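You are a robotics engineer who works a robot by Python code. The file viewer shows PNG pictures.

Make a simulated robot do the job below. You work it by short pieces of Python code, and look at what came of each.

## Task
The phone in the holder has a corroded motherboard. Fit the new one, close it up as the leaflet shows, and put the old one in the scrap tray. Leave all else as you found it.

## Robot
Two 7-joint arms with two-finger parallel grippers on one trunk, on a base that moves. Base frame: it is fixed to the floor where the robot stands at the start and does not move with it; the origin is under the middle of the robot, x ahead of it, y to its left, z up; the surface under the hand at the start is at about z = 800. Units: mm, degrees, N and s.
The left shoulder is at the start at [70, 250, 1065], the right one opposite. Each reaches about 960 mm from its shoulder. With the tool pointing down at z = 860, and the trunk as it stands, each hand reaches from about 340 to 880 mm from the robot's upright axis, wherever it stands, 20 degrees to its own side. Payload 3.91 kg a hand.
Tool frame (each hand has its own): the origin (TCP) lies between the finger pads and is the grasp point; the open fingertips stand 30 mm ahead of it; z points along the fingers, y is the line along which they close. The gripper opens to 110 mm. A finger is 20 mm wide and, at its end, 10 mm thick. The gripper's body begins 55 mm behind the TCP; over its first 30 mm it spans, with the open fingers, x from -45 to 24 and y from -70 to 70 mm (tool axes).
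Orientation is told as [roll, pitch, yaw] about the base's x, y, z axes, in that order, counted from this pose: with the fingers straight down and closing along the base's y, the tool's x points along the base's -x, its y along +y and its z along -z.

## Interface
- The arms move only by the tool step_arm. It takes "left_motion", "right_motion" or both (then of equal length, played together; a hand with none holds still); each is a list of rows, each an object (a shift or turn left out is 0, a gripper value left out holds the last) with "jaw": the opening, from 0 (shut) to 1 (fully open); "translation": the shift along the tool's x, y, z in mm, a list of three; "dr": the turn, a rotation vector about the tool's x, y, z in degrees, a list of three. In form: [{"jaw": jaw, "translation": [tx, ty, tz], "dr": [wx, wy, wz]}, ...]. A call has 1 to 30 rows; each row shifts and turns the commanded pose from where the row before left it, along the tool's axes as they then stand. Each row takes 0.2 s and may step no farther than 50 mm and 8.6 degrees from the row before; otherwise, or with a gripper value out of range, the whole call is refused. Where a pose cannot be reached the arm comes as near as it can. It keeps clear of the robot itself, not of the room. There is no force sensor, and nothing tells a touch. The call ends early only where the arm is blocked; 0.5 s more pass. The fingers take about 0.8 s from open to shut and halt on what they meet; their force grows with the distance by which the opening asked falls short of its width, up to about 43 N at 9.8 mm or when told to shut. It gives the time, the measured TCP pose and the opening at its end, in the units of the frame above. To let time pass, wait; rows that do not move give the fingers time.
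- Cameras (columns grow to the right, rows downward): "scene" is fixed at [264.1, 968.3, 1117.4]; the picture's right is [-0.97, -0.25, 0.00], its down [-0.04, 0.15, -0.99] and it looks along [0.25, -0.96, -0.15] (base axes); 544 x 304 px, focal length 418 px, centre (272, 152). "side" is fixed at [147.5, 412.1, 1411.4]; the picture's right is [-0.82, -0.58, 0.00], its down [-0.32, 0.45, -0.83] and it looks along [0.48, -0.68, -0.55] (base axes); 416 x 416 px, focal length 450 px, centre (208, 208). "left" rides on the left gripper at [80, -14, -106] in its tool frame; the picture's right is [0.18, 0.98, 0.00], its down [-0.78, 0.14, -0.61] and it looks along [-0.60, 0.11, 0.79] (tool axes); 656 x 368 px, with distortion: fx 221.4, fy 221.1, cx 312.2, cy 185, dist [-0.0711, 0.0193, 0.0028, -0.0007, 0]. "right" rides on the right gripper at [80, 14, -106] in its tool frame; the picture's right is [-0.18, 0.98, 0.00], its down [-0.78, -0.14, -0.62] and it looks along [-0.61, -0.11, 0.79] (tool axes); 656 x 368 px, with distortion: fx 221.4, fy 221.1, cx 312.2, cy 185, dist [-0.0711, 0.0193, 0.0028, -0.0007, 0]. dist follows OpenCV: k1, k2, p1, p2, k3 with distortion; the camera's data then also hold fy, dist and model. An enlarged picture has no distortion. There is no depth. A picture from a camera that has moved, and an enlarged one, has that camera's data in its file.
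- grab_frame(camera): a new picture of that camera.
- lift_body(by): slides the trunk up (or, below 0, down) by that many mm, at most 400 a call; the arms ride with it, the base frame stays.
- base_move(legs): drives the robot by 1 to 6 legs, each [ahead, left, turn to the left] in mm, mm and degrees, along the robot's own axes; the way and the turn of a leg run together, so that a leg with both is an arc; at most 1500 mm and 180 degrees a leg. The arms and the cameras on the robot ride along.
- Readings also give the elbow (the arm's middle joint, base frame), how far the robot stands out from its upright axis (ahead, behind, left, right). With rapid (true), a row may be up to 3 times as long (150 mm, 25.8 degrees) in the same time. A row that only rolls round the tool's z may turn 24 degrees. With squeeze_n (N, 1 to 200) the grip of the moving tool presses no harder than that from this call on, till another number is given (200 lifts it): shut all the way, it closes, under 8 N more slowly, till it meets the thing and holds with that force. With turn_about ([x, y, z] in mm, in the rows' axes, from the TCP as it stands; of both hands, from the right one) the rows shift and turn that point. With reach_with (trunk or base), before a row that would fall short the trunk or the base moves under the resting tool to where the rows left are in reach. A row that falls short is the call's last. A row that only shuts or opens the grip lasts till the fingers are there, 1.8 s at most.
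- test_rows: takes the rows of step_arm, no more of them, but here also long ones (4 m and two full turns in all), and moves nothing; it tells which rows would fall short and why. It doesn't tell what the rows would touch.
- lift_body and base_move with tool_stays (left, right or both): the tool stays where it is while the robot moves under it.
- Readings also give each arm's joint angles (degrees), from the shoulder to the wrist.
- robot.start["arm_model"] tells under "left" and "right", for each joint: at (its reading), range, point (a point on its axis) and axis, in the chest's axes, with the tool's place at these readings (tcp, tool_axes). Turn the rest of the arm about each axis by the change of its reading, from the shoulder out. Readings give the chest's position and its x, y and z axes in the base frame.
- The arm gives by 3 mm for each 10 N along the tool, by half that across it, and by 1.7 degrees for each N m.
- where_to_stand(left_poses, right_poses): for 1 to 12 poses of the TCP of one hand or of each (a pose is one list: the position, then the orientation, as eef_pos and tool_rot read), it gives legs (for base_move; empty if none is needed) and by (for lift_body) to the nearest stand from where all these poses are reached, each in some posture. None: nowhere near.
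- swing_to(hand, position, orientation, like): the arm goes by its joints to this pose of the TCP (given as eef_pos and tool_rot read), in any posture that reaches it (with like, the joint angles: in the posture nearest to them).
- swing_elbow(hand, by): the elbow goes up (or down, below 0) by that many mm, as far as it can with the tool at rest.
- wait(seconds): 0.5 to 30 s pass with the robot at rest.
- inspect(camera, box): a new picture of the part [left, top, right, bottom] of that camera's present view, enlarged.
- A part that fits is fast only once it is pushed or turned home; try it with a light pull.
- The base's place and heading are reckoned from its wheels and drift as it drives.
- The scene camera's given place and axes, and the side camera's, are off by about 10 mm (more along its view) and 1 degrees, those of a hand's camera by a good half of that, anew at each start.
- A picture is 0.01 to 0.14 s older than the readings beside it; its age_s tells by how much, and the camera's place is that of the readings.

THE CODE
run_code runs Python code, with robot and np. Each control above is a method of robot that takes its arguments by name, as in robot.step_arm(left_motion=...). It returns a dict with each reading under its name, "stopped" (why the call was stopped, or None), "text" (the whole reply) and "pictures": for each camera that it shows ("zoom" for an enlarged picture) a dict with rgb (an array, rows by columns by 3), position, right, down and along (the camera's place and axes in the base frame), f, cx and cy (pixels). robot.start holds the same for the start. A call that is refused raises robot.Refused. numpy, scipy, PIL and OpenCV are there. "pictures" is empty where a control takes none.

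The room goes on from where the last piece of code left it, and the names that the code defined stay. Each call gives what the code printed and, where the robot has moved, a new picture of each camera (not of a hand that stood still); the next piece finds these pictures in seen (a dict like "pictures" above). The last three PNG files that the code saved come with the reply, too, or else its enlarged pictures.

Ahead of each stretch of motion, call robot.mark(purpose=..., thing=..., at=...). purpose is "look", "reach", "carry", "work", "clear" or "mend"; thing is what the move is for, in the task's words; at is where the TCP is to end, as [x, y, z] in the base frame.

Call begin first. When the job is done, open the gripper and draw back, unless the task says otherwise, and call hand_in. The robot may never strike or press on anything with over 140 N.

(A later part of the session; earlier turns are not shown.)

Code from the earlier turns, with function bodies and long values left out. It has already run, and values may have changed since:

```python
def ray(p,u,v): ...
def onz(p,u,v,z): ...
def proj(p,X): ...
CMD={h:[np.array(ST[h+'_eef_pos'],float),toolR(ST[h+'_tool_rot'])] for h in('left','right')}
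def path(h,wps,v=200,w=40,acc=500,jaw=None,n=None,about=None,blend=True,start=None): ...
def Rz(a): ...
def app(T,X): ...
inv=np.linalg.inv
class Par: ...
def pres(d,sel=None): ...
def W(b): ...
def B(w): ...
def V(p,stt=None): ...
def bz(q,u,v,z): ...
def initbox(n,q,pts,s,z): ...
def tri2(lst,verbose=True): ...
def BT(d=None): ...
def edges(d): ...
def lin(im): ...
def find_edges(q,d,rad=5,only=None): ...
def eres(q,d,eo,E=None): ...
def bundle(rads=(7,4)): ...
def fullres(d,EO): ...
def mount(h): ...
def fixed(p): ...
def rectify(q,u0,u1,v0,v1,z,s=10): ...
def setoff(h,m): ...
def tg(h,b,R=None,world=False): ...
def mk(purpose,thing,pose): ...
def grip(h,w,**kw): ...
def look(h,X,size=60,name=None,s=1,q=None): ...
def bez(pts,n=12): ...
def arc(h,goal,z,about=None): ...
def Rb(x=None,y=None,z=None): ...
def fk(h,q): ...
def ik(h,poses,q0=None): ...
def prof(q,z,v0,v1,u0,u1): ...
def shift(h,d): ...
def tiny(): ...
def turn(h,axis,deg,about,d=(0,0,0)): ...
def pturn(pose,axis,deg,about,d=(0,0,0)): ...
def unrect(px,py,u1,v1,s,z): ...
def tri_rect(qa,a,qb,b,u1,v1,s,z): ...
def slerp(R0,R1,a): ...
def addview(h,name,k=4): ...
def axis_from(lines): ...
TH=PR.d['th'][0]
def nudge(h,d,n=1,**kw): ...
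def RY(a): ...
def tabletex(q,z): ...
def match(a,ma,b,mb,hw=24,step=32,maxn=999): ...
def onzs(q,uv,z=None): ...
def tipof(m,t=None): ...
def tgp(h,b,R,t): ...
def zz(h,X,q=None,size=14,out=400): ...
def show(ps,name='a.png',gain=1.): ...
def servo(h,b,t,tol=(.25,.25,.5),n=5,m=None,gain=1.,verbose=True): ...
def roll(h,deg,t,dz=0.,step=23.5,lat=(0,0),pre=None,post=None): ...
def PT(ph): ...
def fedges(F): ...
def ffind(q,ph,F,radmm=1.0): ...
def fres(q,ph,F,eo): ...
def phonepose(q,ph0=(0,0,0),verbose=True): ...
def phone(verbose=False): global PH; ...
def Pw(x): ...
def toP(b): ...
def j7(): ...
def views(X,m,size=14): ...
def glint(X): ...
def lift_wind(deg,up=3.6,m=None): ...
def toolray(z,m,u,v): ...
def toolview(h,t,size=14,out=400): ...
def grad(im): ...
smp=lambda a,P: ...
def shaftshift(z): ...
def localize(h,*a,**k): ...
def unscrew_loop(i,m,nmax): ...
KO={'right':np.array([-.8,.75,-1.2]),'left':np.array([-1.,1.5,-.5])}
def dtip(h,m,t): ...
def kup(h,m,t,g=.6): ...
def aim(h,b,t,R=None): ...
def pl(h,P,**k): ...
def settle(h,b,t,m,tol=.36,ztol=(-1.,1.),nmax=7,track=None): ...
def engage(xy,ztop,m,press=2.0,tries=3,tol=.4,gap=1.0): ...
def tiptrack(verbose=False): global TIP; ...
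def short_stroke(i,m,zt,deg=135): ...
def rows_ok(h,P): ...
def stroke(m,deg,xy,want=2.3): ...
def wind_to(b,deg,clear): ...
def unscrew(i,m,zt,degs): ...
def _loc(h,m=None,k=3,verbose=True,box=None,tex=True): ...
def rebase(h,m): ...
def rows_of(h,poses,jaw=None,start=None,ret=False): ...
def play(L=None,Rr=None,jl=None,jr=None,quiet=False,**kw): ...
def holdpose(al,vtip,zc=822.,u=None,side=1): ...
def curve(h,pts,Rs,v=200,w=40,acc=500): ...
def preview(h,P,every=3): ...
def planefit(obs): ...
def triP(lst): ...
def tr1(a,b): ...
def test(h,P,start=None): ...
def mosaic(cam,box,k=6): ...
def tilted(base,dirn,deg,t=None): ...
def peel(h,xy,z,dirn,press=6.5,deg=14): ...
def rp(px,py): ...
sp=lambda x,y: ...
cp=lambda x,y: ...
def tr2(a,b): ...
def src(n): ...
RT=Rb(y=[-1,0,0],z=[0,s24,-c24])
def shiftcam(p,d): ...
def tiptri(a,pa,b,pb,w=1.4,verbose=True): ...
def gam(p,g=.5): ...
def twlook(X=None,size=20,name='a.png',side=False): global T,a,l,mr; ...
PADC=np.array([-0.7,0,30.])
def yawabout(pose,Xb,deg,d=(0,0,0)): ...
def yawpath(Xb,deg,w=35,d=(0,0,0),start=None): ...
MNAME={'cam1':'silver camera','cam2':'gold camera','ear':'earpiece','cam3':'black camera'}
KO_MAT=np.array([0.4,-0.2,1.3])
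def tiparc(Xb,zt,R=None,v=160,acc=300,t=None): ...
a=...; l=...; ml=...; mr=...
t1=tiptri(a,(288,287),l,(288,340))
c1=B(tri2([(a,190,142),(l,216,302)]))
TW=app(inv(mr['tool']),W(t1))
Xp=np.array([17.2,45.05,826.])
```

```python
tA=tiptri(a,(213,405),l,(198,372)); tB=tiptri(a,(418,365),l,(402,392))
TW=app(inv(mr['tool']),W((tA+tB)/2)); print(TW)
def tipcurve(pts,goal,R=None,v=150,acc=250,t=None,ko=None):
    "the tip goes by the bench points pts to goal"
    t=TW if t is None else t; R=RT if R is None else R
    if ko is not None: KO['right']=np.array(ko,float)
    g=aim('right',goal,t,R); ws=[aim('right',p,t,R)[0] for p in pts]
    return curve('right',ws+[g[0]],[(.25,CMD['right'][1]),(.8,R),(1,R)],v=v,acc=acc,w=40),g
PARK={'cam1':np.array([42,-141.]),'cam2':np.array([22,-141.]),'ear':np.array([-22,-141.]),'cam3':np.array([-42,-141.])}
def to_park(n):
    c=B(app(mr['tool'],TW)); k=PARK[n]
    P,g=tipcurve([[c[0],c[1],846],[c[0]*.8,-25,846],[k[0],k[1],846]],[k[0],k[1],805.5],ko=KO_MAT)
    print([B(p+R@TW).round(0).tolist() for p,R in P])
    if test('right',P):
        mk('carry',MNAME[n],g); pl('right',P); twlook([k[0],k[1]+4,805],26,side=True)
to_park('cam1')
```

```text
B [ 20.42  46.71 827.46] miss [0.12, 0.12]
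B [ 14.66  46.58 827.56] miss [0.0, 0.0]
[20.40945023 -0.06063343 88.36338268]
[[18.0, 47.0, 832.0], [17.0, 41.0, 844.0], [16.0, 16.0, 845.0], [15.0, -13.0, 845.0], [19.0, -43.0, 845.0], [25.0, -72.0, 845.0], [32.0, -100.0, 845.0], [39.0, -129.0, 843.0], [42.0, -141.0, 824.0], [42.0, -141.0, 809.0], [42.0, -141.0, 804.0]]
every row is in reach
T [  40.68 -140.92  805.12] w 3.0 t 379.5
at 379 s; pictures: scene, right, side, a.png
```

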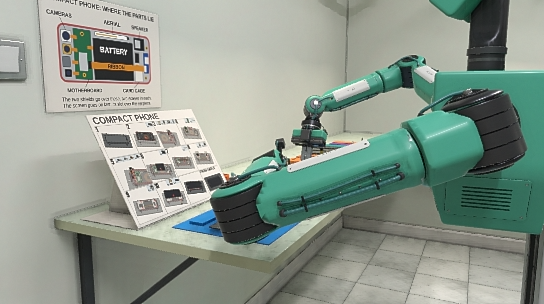

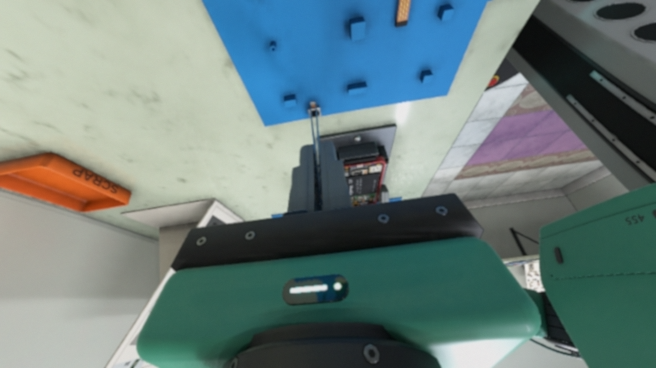

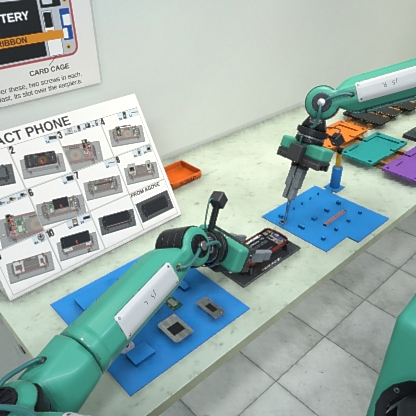

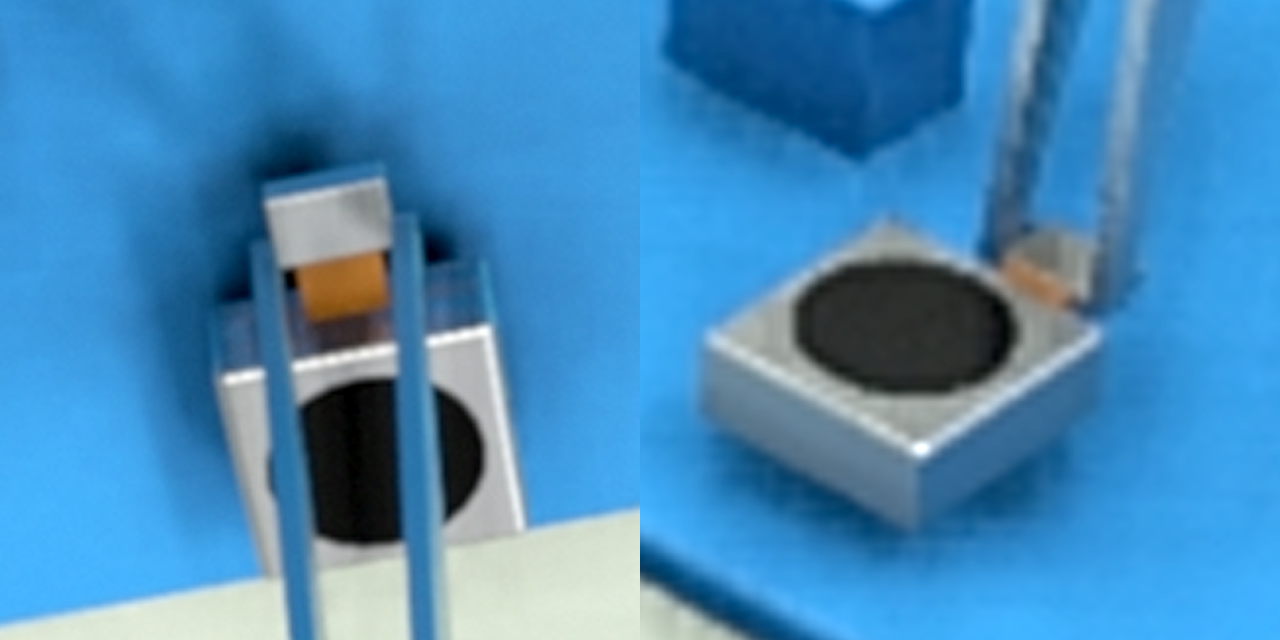

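```python
def set_park(n,wask=6.1):
    k=PARK[n]; T=B(app(mr['tool'],TW))
    pl('right',path('right',[shift('right',[0,0,802.6-T[2]])],v=12))
    mk('clear',MNAME[n],CMD['right']); grip('right',wask)
    twlook([T[0],T[1],802],26,side=True)
set_park('cam1')
```

```text
right t 380.9 pos [ 497.7 -417.4  892. ] rot [0.2, -23.7, 78.1] w 5.7 err [-3.9 -0.5  1.2] [-0.23  0.17 -0.36] q [-47.2, 120.9, 34.3, 104.6, -50.6, 56.9, 115.3]
T [  40.86 -140.89  802.8 ] w 5.7 t 380.9
at 381 s; pictures: scene, side, a.png
```

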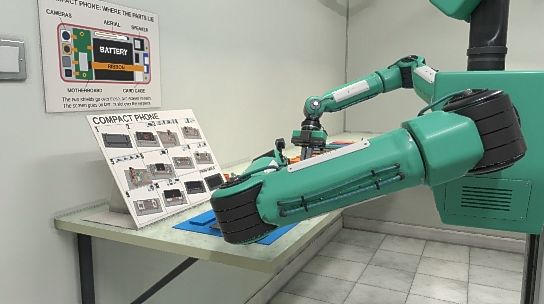

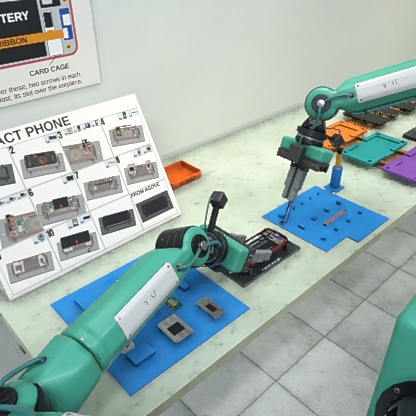

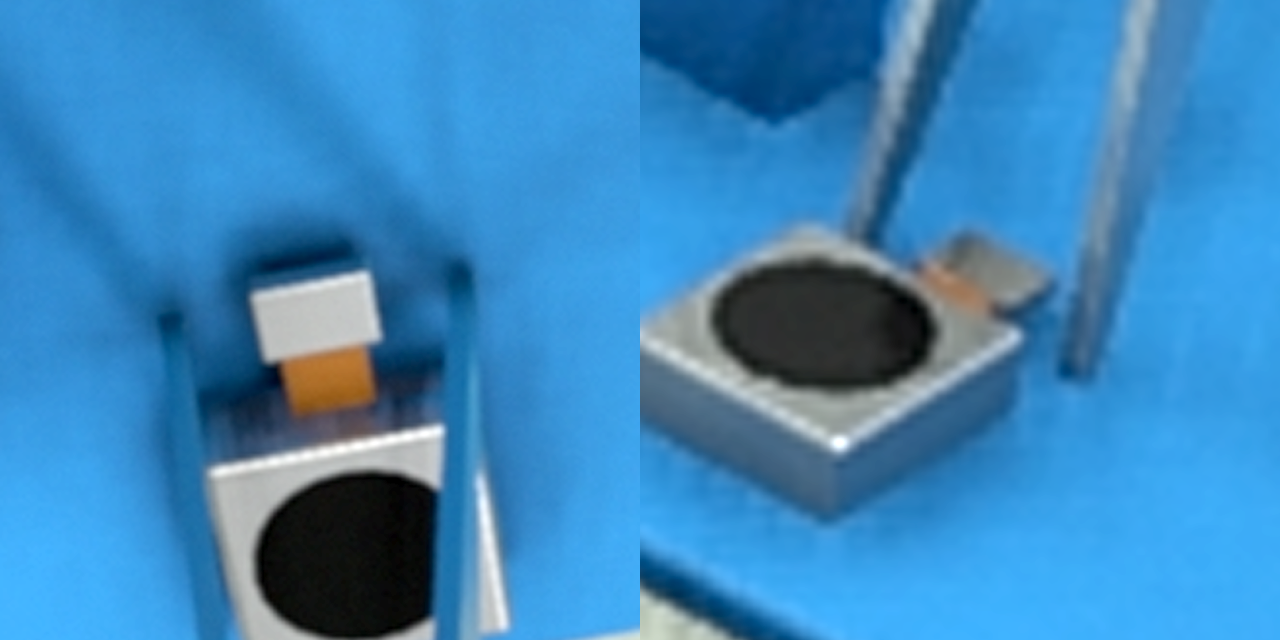

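```python
def floortip(q,px,z=801.6): return B(onz(q,*px,z))+[0,.7,0]
def walk(t1,t2,deg,lean=1.8):
    "stand on t1 and turn by deg, then stand on t2 and turn back"
    kup('right',mr,PADC,1.); padn=B(app(mr['tool'],PADC)); e=(t2-t1)*[1,1,0]; e/=np.linalg.norm(e); mid=(t1+t2)/2
    d=e*((mid-lean*e-padn)@e); s1=shift('right',d)
    P=[s1]+yawpath(t1,deg,start=s1); Z=Rz(deg); t2n=t1+Z@(t2-t1); e2=Z@e
    s2=(P[-1][0]+Rz(TH)@(2*lean*e2),P[-1][1]); P+=[s2]+yawpath(t2n,-deg,start=s2)
    print('expect',(t2n+(t1-t2)).round(1),t2n.round(1)); return P,(2*t2n+t1-t2)/2
tA=floortip(a,(171,315)); tB=floortip(a,(461,262)); print(tA,tB,B(onz(a,251,292,803.2)),B(onz(a,371,270,803.2)))
P,mid=walk(tA,tB,26)
if test('right',P):
    mk('clear','silver camera',P[-1]); pl('right',P); twlook([mid[0],mid[1]+2,802],26,side=True)
```

```text
[  46.58396709 -141.46683764  801.52707207] [  34.67461972 -141.33014204  801.52643631] [  43.0951171  -143.89142438  803.12594644] [  38.22228833 -143.83786331  803.12568505]
expect [  47.7 -146.7  801.5] [  35.8 -146.6  801.5]
every row is in reach
T [  40.62 -146.24  803.06] w 5.7 t 383.7
at 384 s; pictures: scene, right, side, a.png
```

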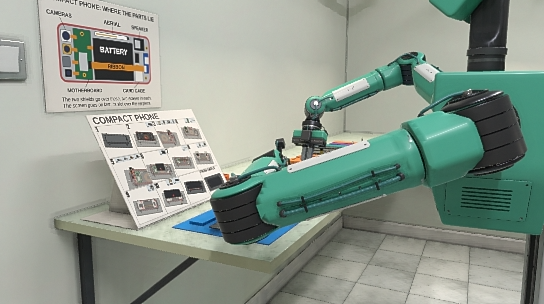

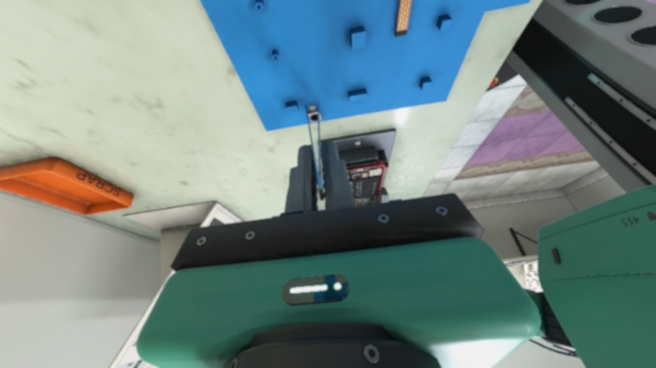

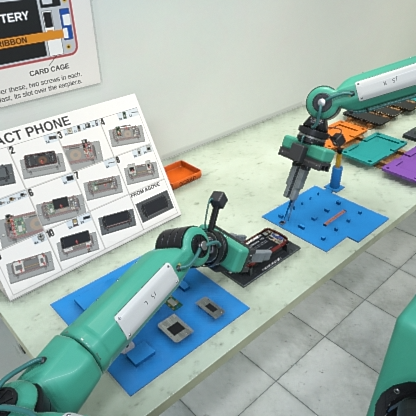

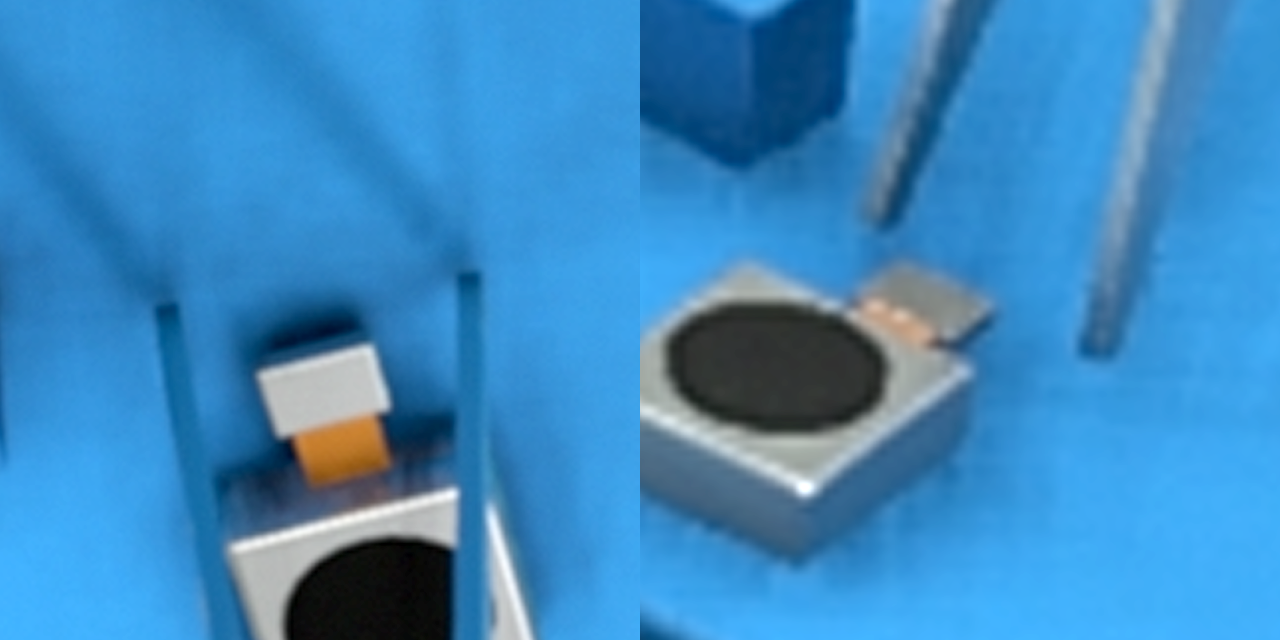

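```python
tA=B(tri2([(shiftcam(a,[0,.7,0]),167,305),(l,240,222)])); tB=B(tri2([(shiftcam(a,[0,.7,0]),469,273),(l,458,352)]))
print(B(onz(a,257,375,803.2)),B(onz(a,374,343,803.2)), floortip(a,(167,305)),floortip(a,(469,273)))
show([zz('side',[41,-146,860],None,140,900)],'b.png')
```

```text
B [  47.67 -146.77  802.82] miss [0.07, 0.07]
B [  35.55 -145.69  803.03] miss [0.08, 0.08]
[  44.67317625 -143.46232637  803.12626881] [  39.74771423 -143.95845484  803.1257116 ] [  47.74127718 -145.70223773  801.52488571] [  35.52088175 -144.44766596  801.52482667]
at 384 s; pictures: b.png
```

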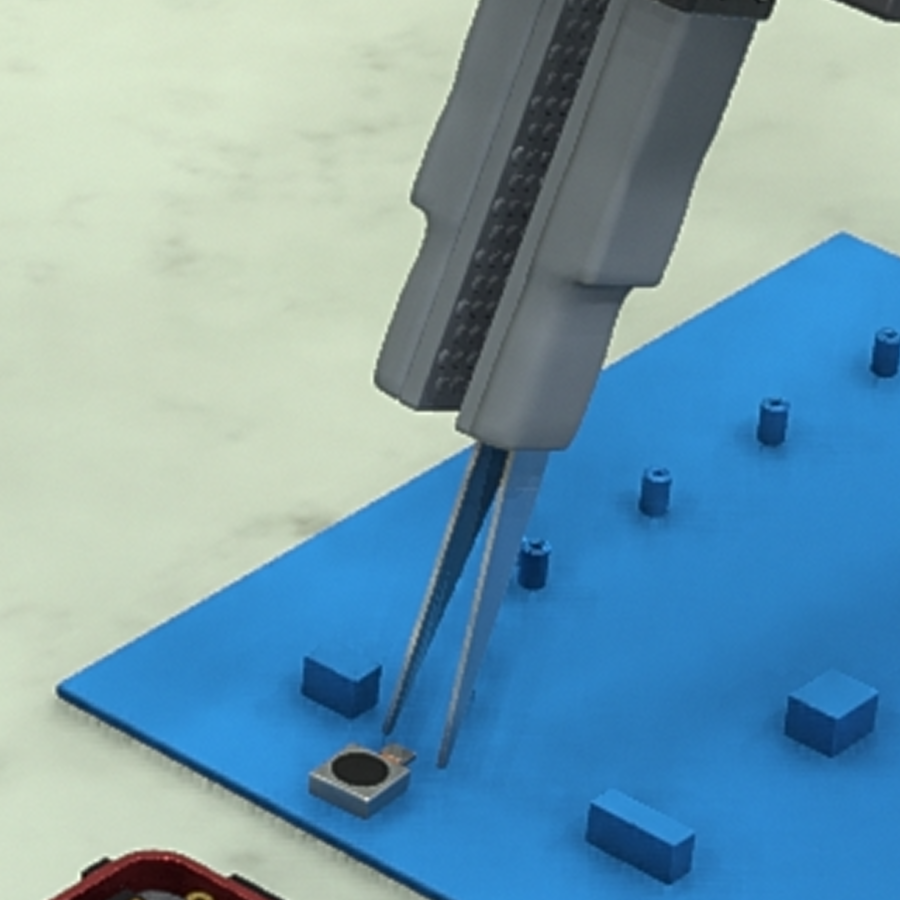

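```python
Xm=np.array([41,-156,858.])
ar=zz('right',Xm,mr,70,750); sd=zz('side',Xm,None,50,750); lf=zz('left',[41,-156,840],ml,100,750)
show([gam(ar,.6),gam(sd,.8)]); show([gam(lf,.8)],'b.png')
print(B(app(mr['tool'],[[-10,0,30],[10,0,30],[0,0,0]])))
```

```text
[[  40.7564917  -141.67557191  868.71556895]
 [  40.73843735 -160.01061574  860.72646125]
 [  40.83251501 -162.82678249  892.22345085]]
at 384 s; pictures: a.png, b.png
```

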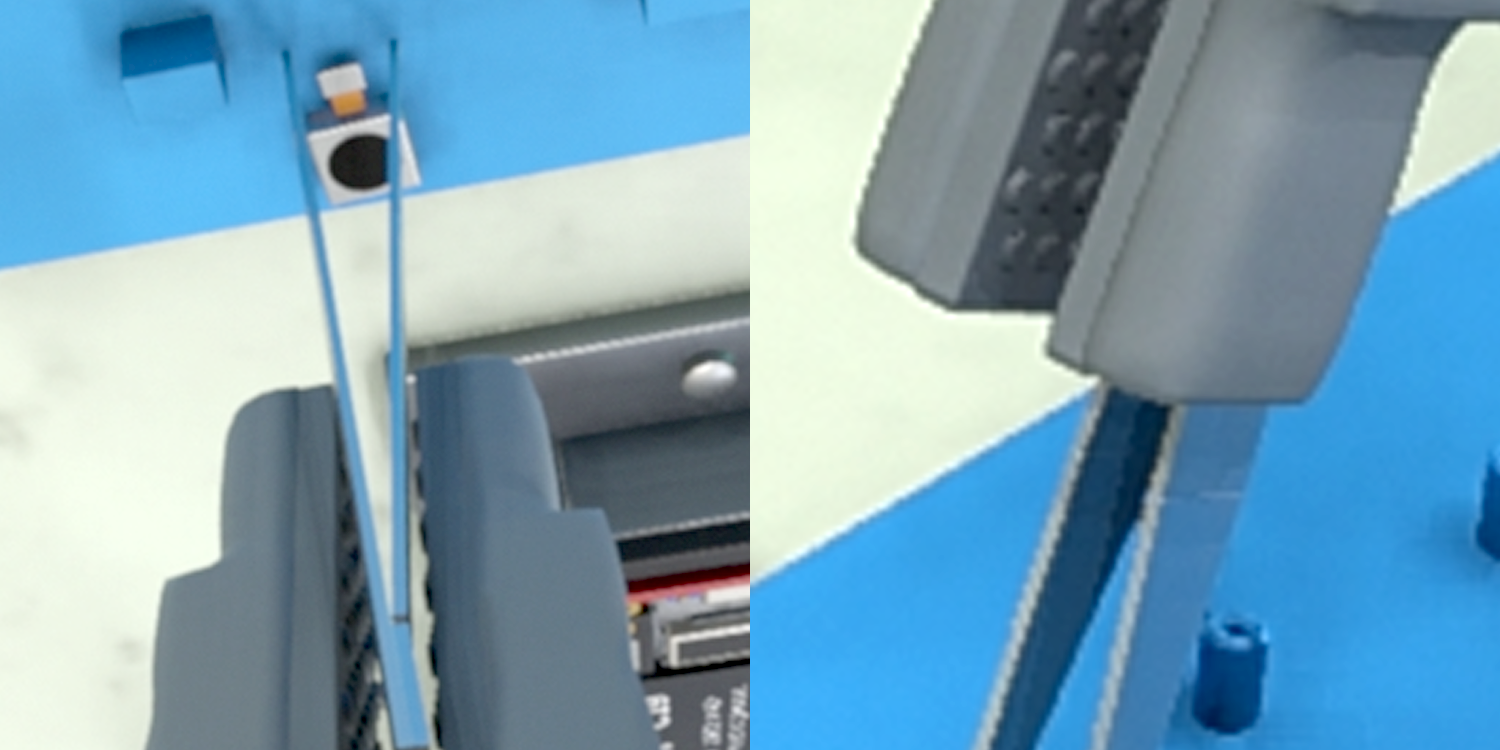

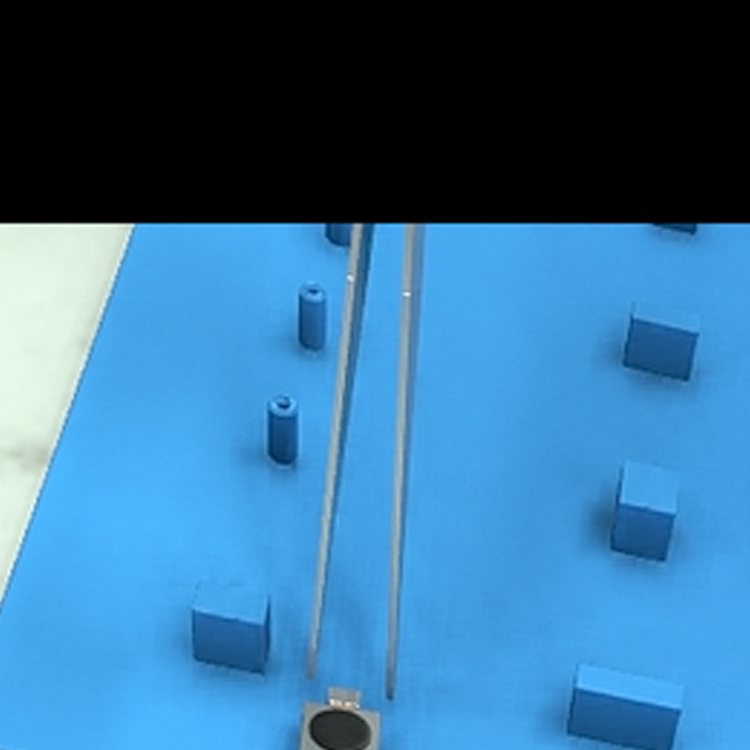

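```python
bB=B(tri2([(sd,402,497),(lf,407,294)]))
tA=B(tri2([(shiftcam(ar,[0,.7,0]),286,51),(shiftcam(lf,[0,-.7,0]),311,680)])); tB=B(tri2([(shiftcam(ar,[0,.7,0]),394,39),(shiftcam(lf,[0,-.7,0]),390,698)]))
d=bB-tB; print(d,np.linalg.norm(d),np.degrees(np.arctan2(-d[1],d[2]))+5.3)
# hinge (-v edge) from the right camera, at 105 from tip B
o,dd=ray(ar,402,620); ts=np.linspace(40,200,1601); Xs=B(o+ts[:,None]*dd); e=np.abs(np.linalg.norm(Xs-tB,axis=1)-105.1); print(Xs[np.argsort(e)[:3]])
print(app(inv(mr['tool']),W(np.array([tA,tB,bB,Xs[np.argmin(e)]]))))
```

```text
B [  37.39 -155.51  850.23] miss [0.02, 0.02]
B [  47.49 -146.73  802.81] miss [0.09, 0.09]
B [  35.36 -145.85  803.17] miss [0.04, 0.04]
[ 2.02541679 -9.65546343 47.05859706] 48.081616490795604 16.895000376857016
[[  38.97535832 -182.61822887  901.57641806]
 [  38.98191451 -182.53348274  901.52373876]
 [  38.96880213 -182.70297501  901.62909736]]
[[ 20.94995962  -6.92879101  88.37769221]
 [ 20.01509424   5.20231663  88.43862857]
 [ 10.06712309   3.31912753  41.43508282]
 [ 14.40943521   1.89086392 -16.47486531]]
at 384 s; pictures: none, as the robot has not moved
```

```python
mk('mend','tweezers',CMD['right'])
grip('right',0,squeeze_n=3)
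twlook([41,-146,803],26,side=True)
ar=zz('right',Xm,mr,80,750); sd=zz('side',Xm,None,120,750); lf=zz('left',[41,-156,828],ml,70,750)
show([gam(ar,.6),gam(sd,.8),gam(lf,.8)],'b.png')
```

```text
right t 384.3 pos [ 497.2 -422.6  893.4] rot [0.2, -23.8, 78.2] w 1.7 err [-2.3 -0.8  2.6] [-0.13  0.15 -0.26] q [-44.4, 122.2, 30.1, 104.4, -47.8, 55.7, 112.8]
T [  40.05 -146.49  802.95] w 1.7 t 384.3
at 384 s; pictures: scene, right, side, a.png
```

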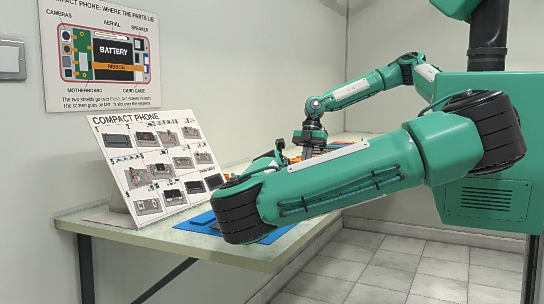

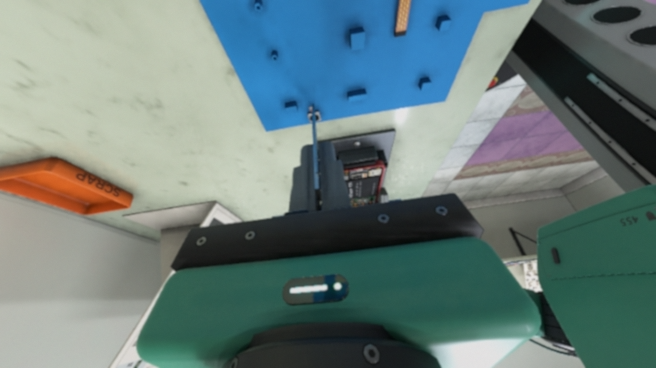

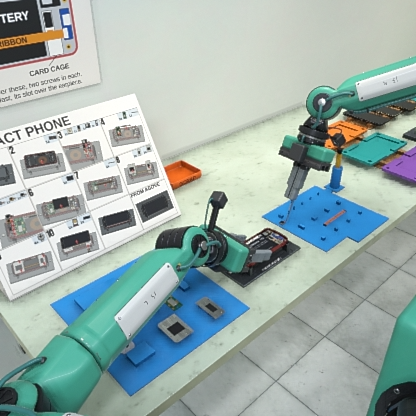

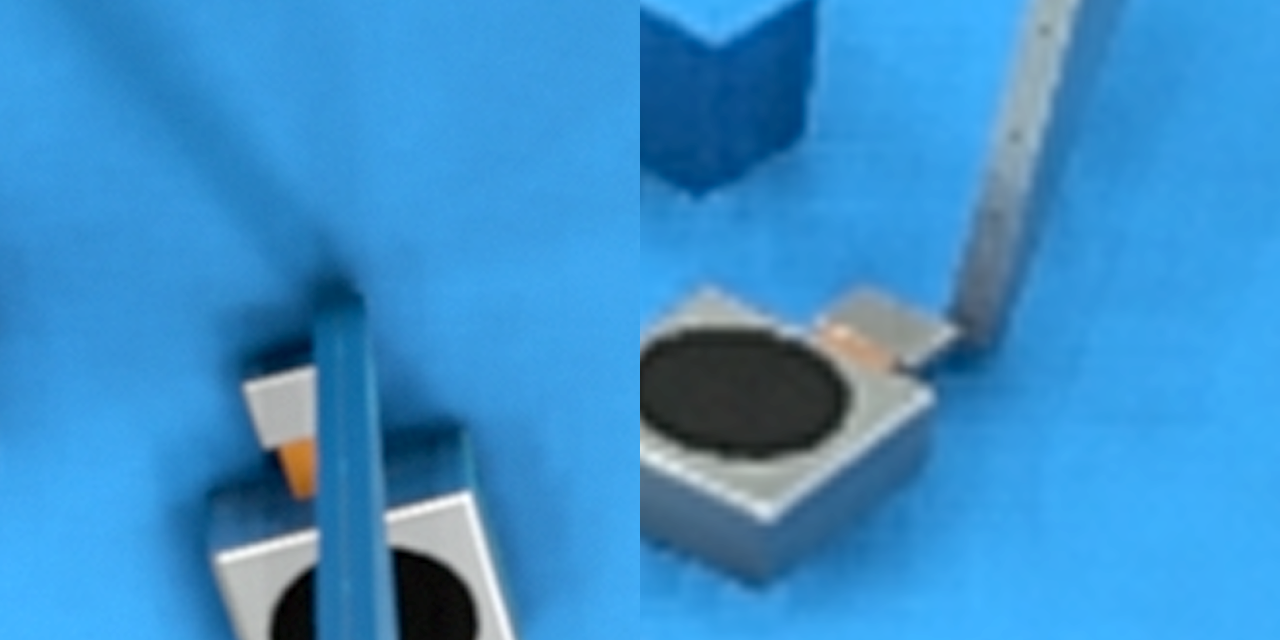

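```python
show([gam(ar,.6),gam(lf,.8)],'a.png'); show([gam(sd,.8)],'b.png')
```

```text
at 384 s; pictures: a.png, b.png
```

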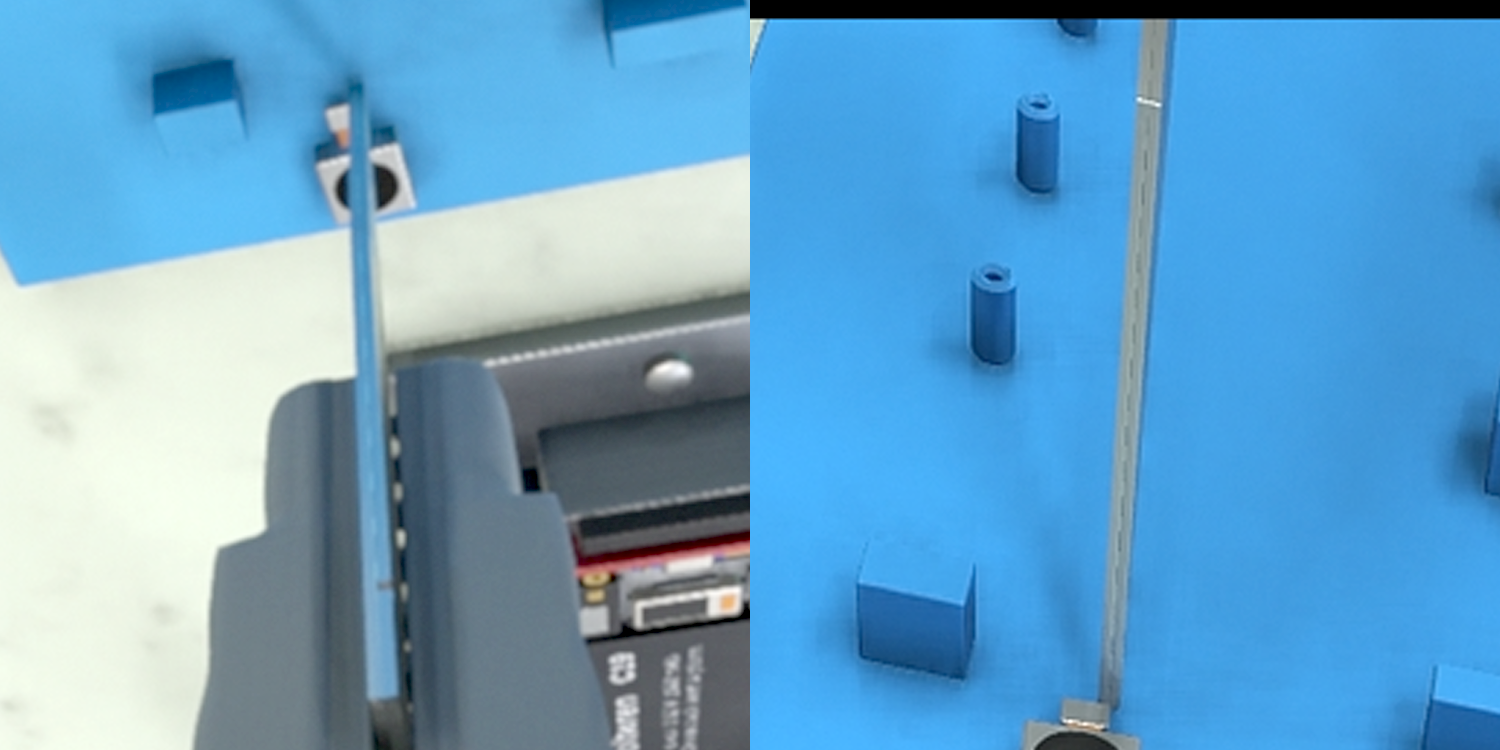

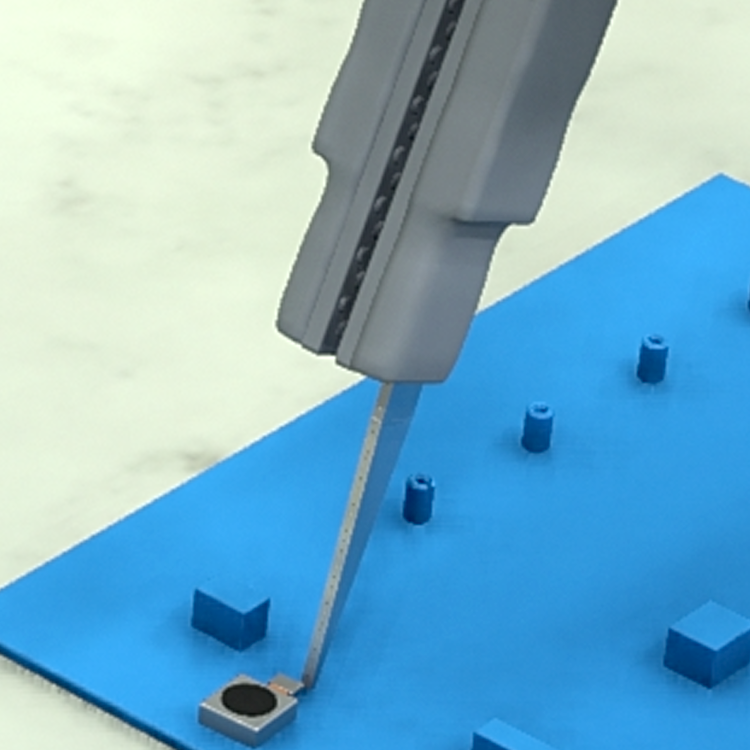

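```python
tp=B(tri2([(shiftcam(ar,[0,.7,0]),355,83),(sd,309,686)])); bb=B(tri2([(lf,399,102),(sd,376,419)]))
Ti=inv(mr['tool']); tpt=app(Ti,W(tp)); bbt=app(Ti,W(bb)); print(tpt,bbt)
def onplane_tool(q,px,m):
    o,d=ray(q,*px); Ti=inv(m['tool']); o=app(Ti,o); d=Ti[:3,:3]@d; return o+d*(-o[1]/d[1])
def atdist(q,px,m,tip,L):
    o,d=ray(q,*px); Ti=inv(m['tool']); o=app(Ti,o); d=Ti[:3,:3]@d; ts=np.linspace(30,150,2401); X=o+ts[:,None]*d
    return X[np.argmin(np.abs(np.linalg.norm(X-tip,axis=1)-L))]
print(atdist(ar,(380,585),mr,tpt,105.4),atdist(ar,(383,698),mr,tpt,117.8))
d=tpt-bbt; print(np.degrees(np.arctan2(d[0],d[2]))-np.degrees(np.arcsin(5/np.linalg.norm(d))))
```

```text
B [  40.08 -146.1   802.66] miss [0.07, 0.07]
B [  40.13 -156.42  849.81] miss [0.06, 0.06]
[20.16386976 -0.08353749 88.78512638] [10.76167819  0.04908265 41.44707349]
[ 14.87133743   0.14749129 -16.49777841] [ 13.43946573  -0.10717209 -28.80957648]
5.287311711863587
at 384 s; pictures: none, as the robot has not moved
```

```python
def RL(lean,yaw=0):
    s_,c_=np.sin(np.radians(lean)),np.cos(np.radians(lean)); return Rz(yaw)@Rb(y=[-1,0,0],z=[0,s_,-c_])
TW=tpt.copy(); kup('right',mr,TW,1.)
g0=shift('right',[0,-2,4]); g=aim('right',[36,-165,804.2],TW,RL(5.6))
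P=path('right',[g0],v=20)+path('right',[g],v=40,w=25,about=TW,start=g0)
if test('right',P):
    mk('mend','tweezers',g); pl('right',P)
    twlook([36,-165,803],20,'b.png')
    print(B(app(mr['tool'],[[10,0,30],[10,0,-16]])))
```

```text
every row is in reach
T [  37.53 -164.07  804.71] w 1.5 t 386.0
[[  37.20391874 -159.18576913  864.162016  ]
 [  37.01767845 -163.28890732  909.97827482]]
at 386 s; pictures: scene, right, side, b.png
```

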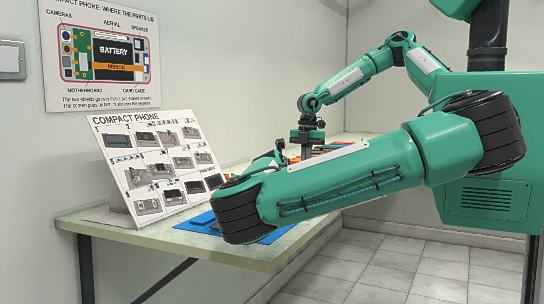

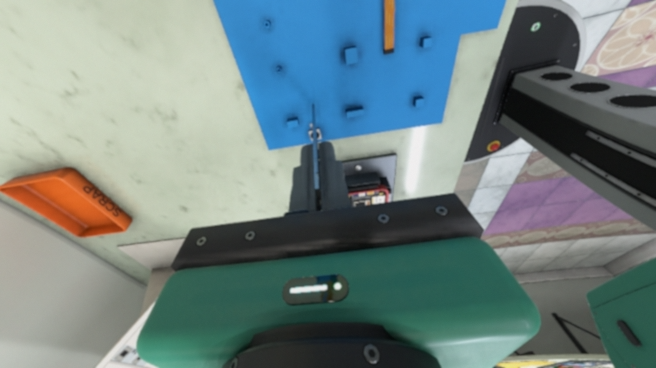

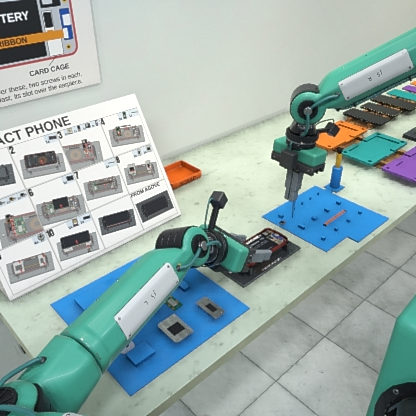

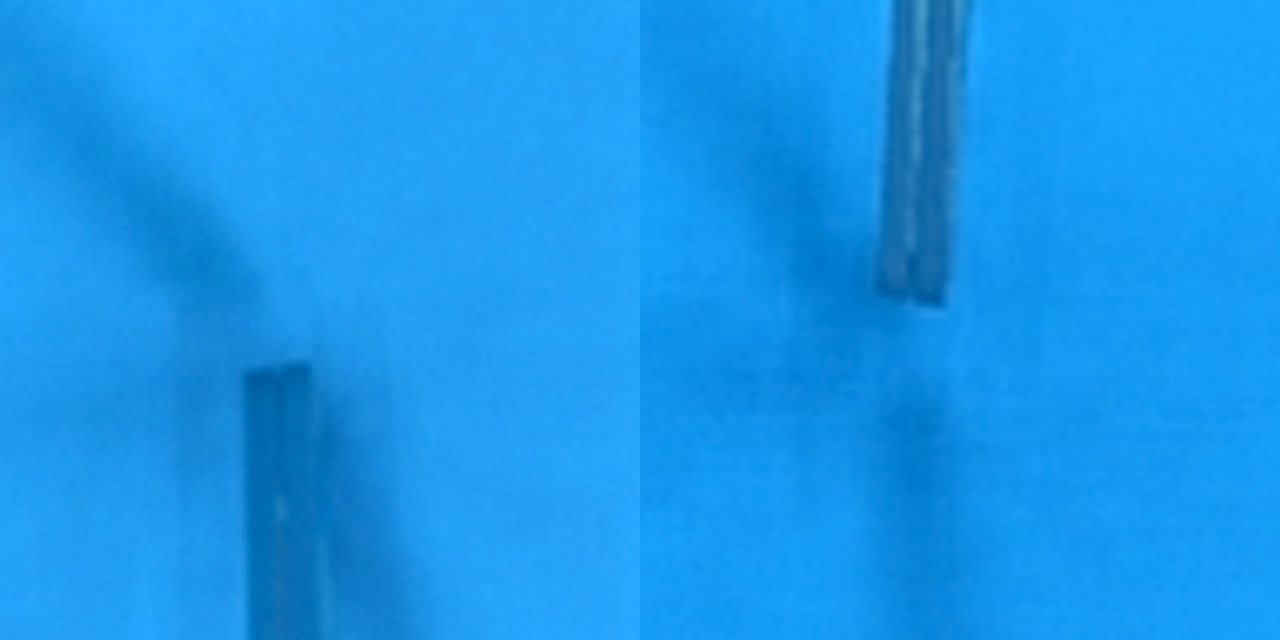

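```python
t0_=tiptri(a,(277,367),l,(271,302))
grip('right',3.9,squeeze_n=30)
twlook([37,-164,803],20)
```

```text
B [  37.44 -163.72  804.55] miss [0.06, 0.06]
right t 386.8 pos [ 494.9 -411.2  894.8] rot [-0.3, -5.4, 78.2] w 3.6 err [-2.5 -0.2  1.4] [-0.21 -0.22 -0.36] q [-39.9, 135.3, 23.8, 108.1, -57.2, 55.0, 126.3]
T [  37.66 -164.35  804.44] w 3.6 t 386.8
at 387 s; pictures: scene, side, a.png
```

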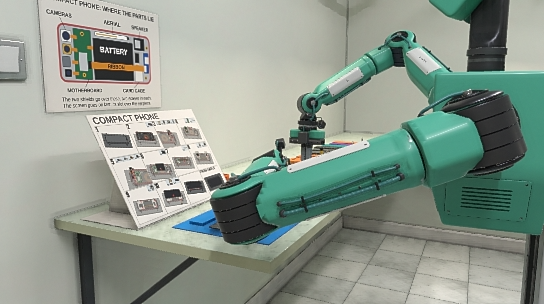

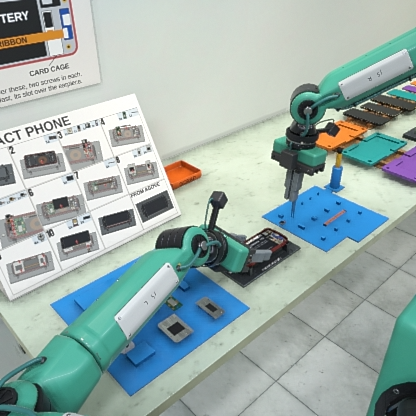

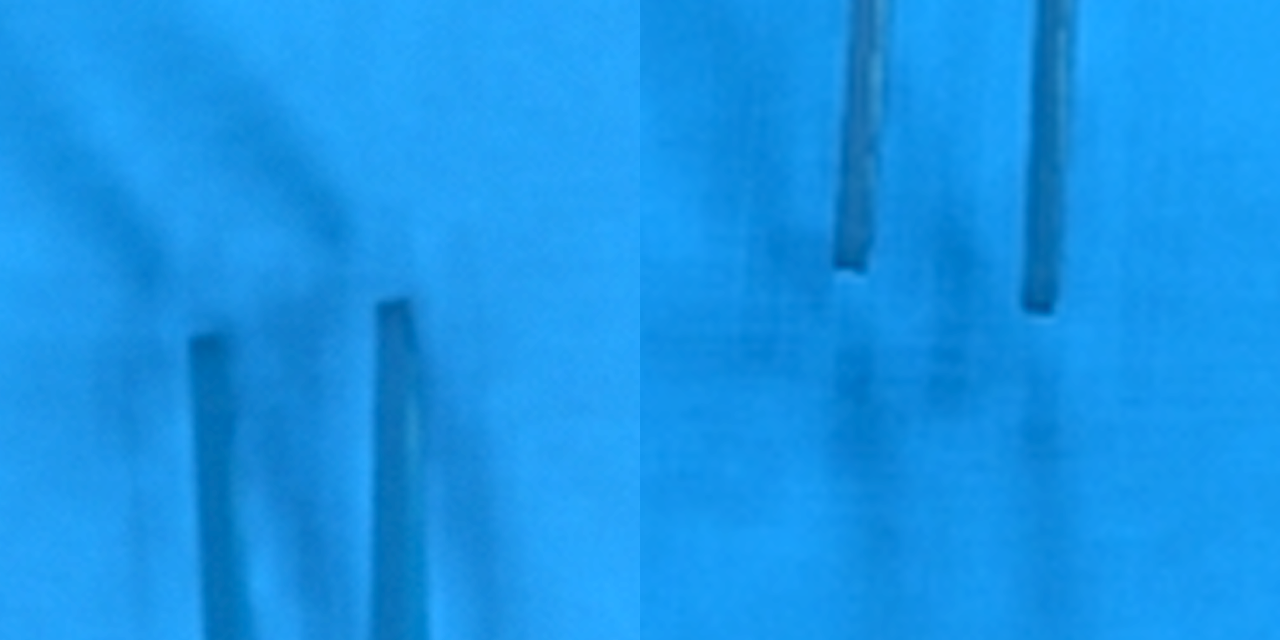

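```python
tA=tiptri(a,(205,336),l,(210,272)); tB=tiptri(a,(393,301),l,(398,315))
PIV=np.array([10.,0,29])
def leanto(lean,dz=0,w=15,piv=None):
    piv=PIV if piv is None else piv
    p,R=CMD['right']; R2=RL(lean); g=(p+R@piv-R2@piv+[0,0,dz],R2); return path('right',[g],w=w,v=40,about=piv)
dz=801.6-(tA[2]+tB[2])/2-0.6; print(dz)
pl('right',path('right',[shift('right',[0,0,dz])],v=10))
P=leanto(20,-1.0)
if test('right',P):
    pl('right',P); twlook([37,-164,803],20)
    print(B(app(mr['tool'],PIV)))
    sd=zz('side',[37,-166,860],None,135,800); show([gam(sd,.8)],'b.png')
    for dv in (-5,5): print(proj(sd,W([37.5,-164+dv,848.6])),proj(sd,W([37.5,-164+dv,919])))
```

```text
B [  40.48 -163.99  804.24] miss [0.06, 0.06]
B [  34.58 -163.95  804.17] miss [0.03, 0.03]
-3.2042977163912156
every row is in reach
T [  37.36 -149.58  801.  ] w 3.4 t 389.0
[  37.09237356 -159.99541797  860.73888201]
[401.77036189 449.48111044] [445.81387366  86.06511036]
[364.97998386 471.08429626] [407.85855376 106.43077468]
at 389 s; pictures: scene, right, side, a.png, b.png
```

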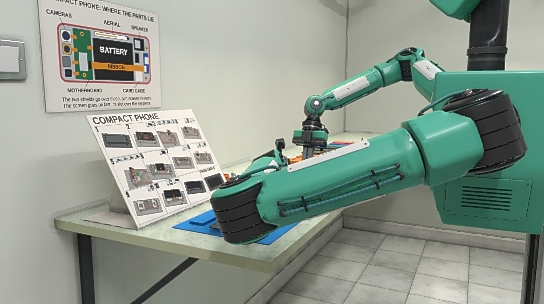

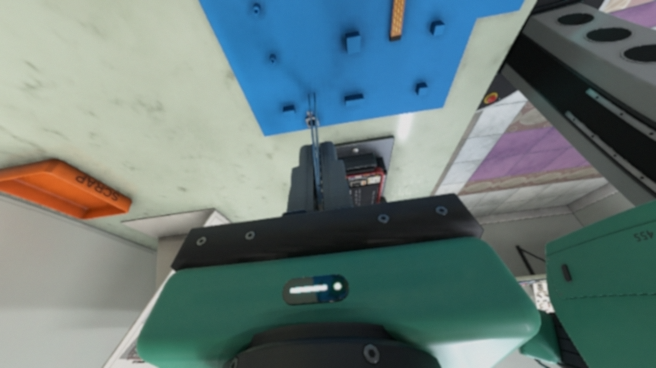

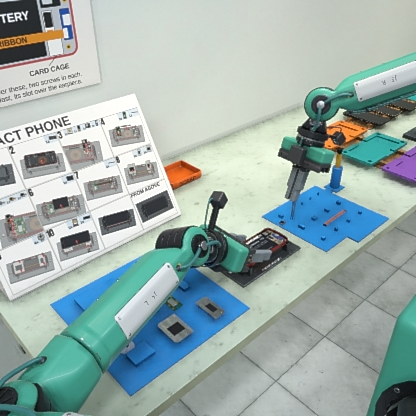

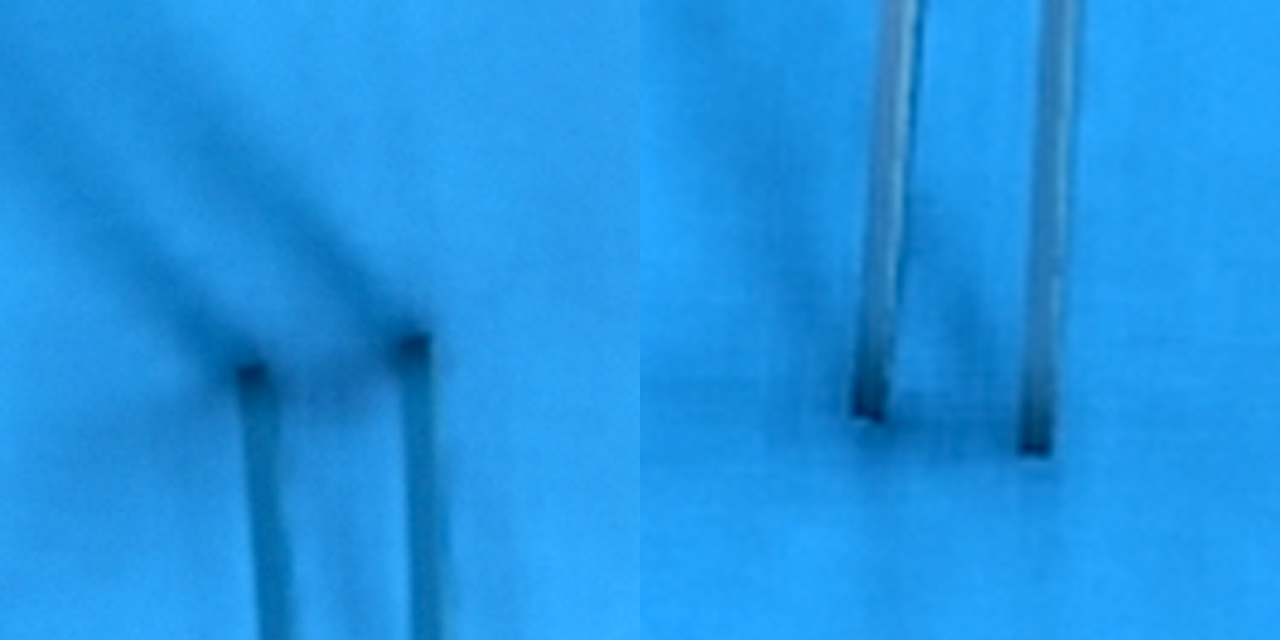

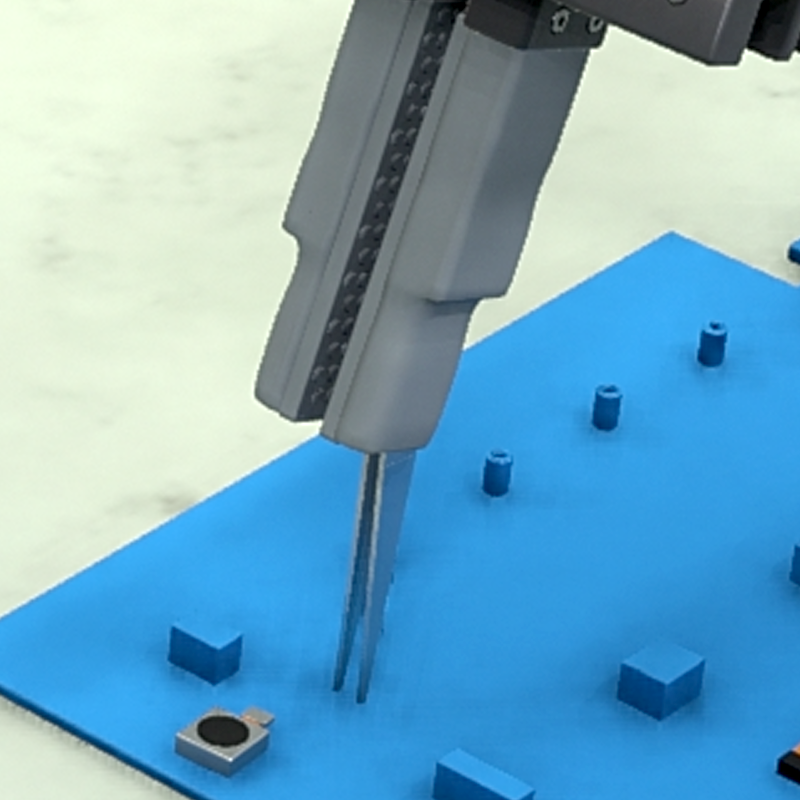

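```python
tA=tiptri(a,(250,367),l,(228,418)); tB=tiptri(a,(412,336),l,(395,457))
P=leanto(36,-0.8); P=[(p+Rz(TH)@np.array([0,0.8*(i+1)/len(P),0]),R) for i,(p,R) in enumerate(P)]
if test('right',P):
    pl('right',P); twlook([37,-164,803],20)
    print(B(app(mr['tool'],PIV)))
    sd=zz('side',[37,-166,860],None,135,750); lf=zz('left',[37.5,-164,828],ml,70,750); show([gam(sd,.8),gam(lf,.8)],'b.png')
    for dv in (-5,5): print(proj(sd,W([37.5,-164+dv,848.6])),proj(sd,W([37.5,-164+dv,919])))
```

```text
B [  39.45 -161.23  801.65] miss [0.09, 0.09]
B [  34.22 -161.18  801.56] miss [0.11, 0.11]
every row is in reach
T [  37.21 -134.04  805.14] w 3.2 t 390.4
[  36.97351053 -160.53847779  859.68906306]
[376.65971428 421.38854104] [417.95050656  80.68604096]
[342.16873487 441.64152775] [382.36739415  99.77885126]
at 390 s; pictures: scene, right, side, a.png, b.png
```

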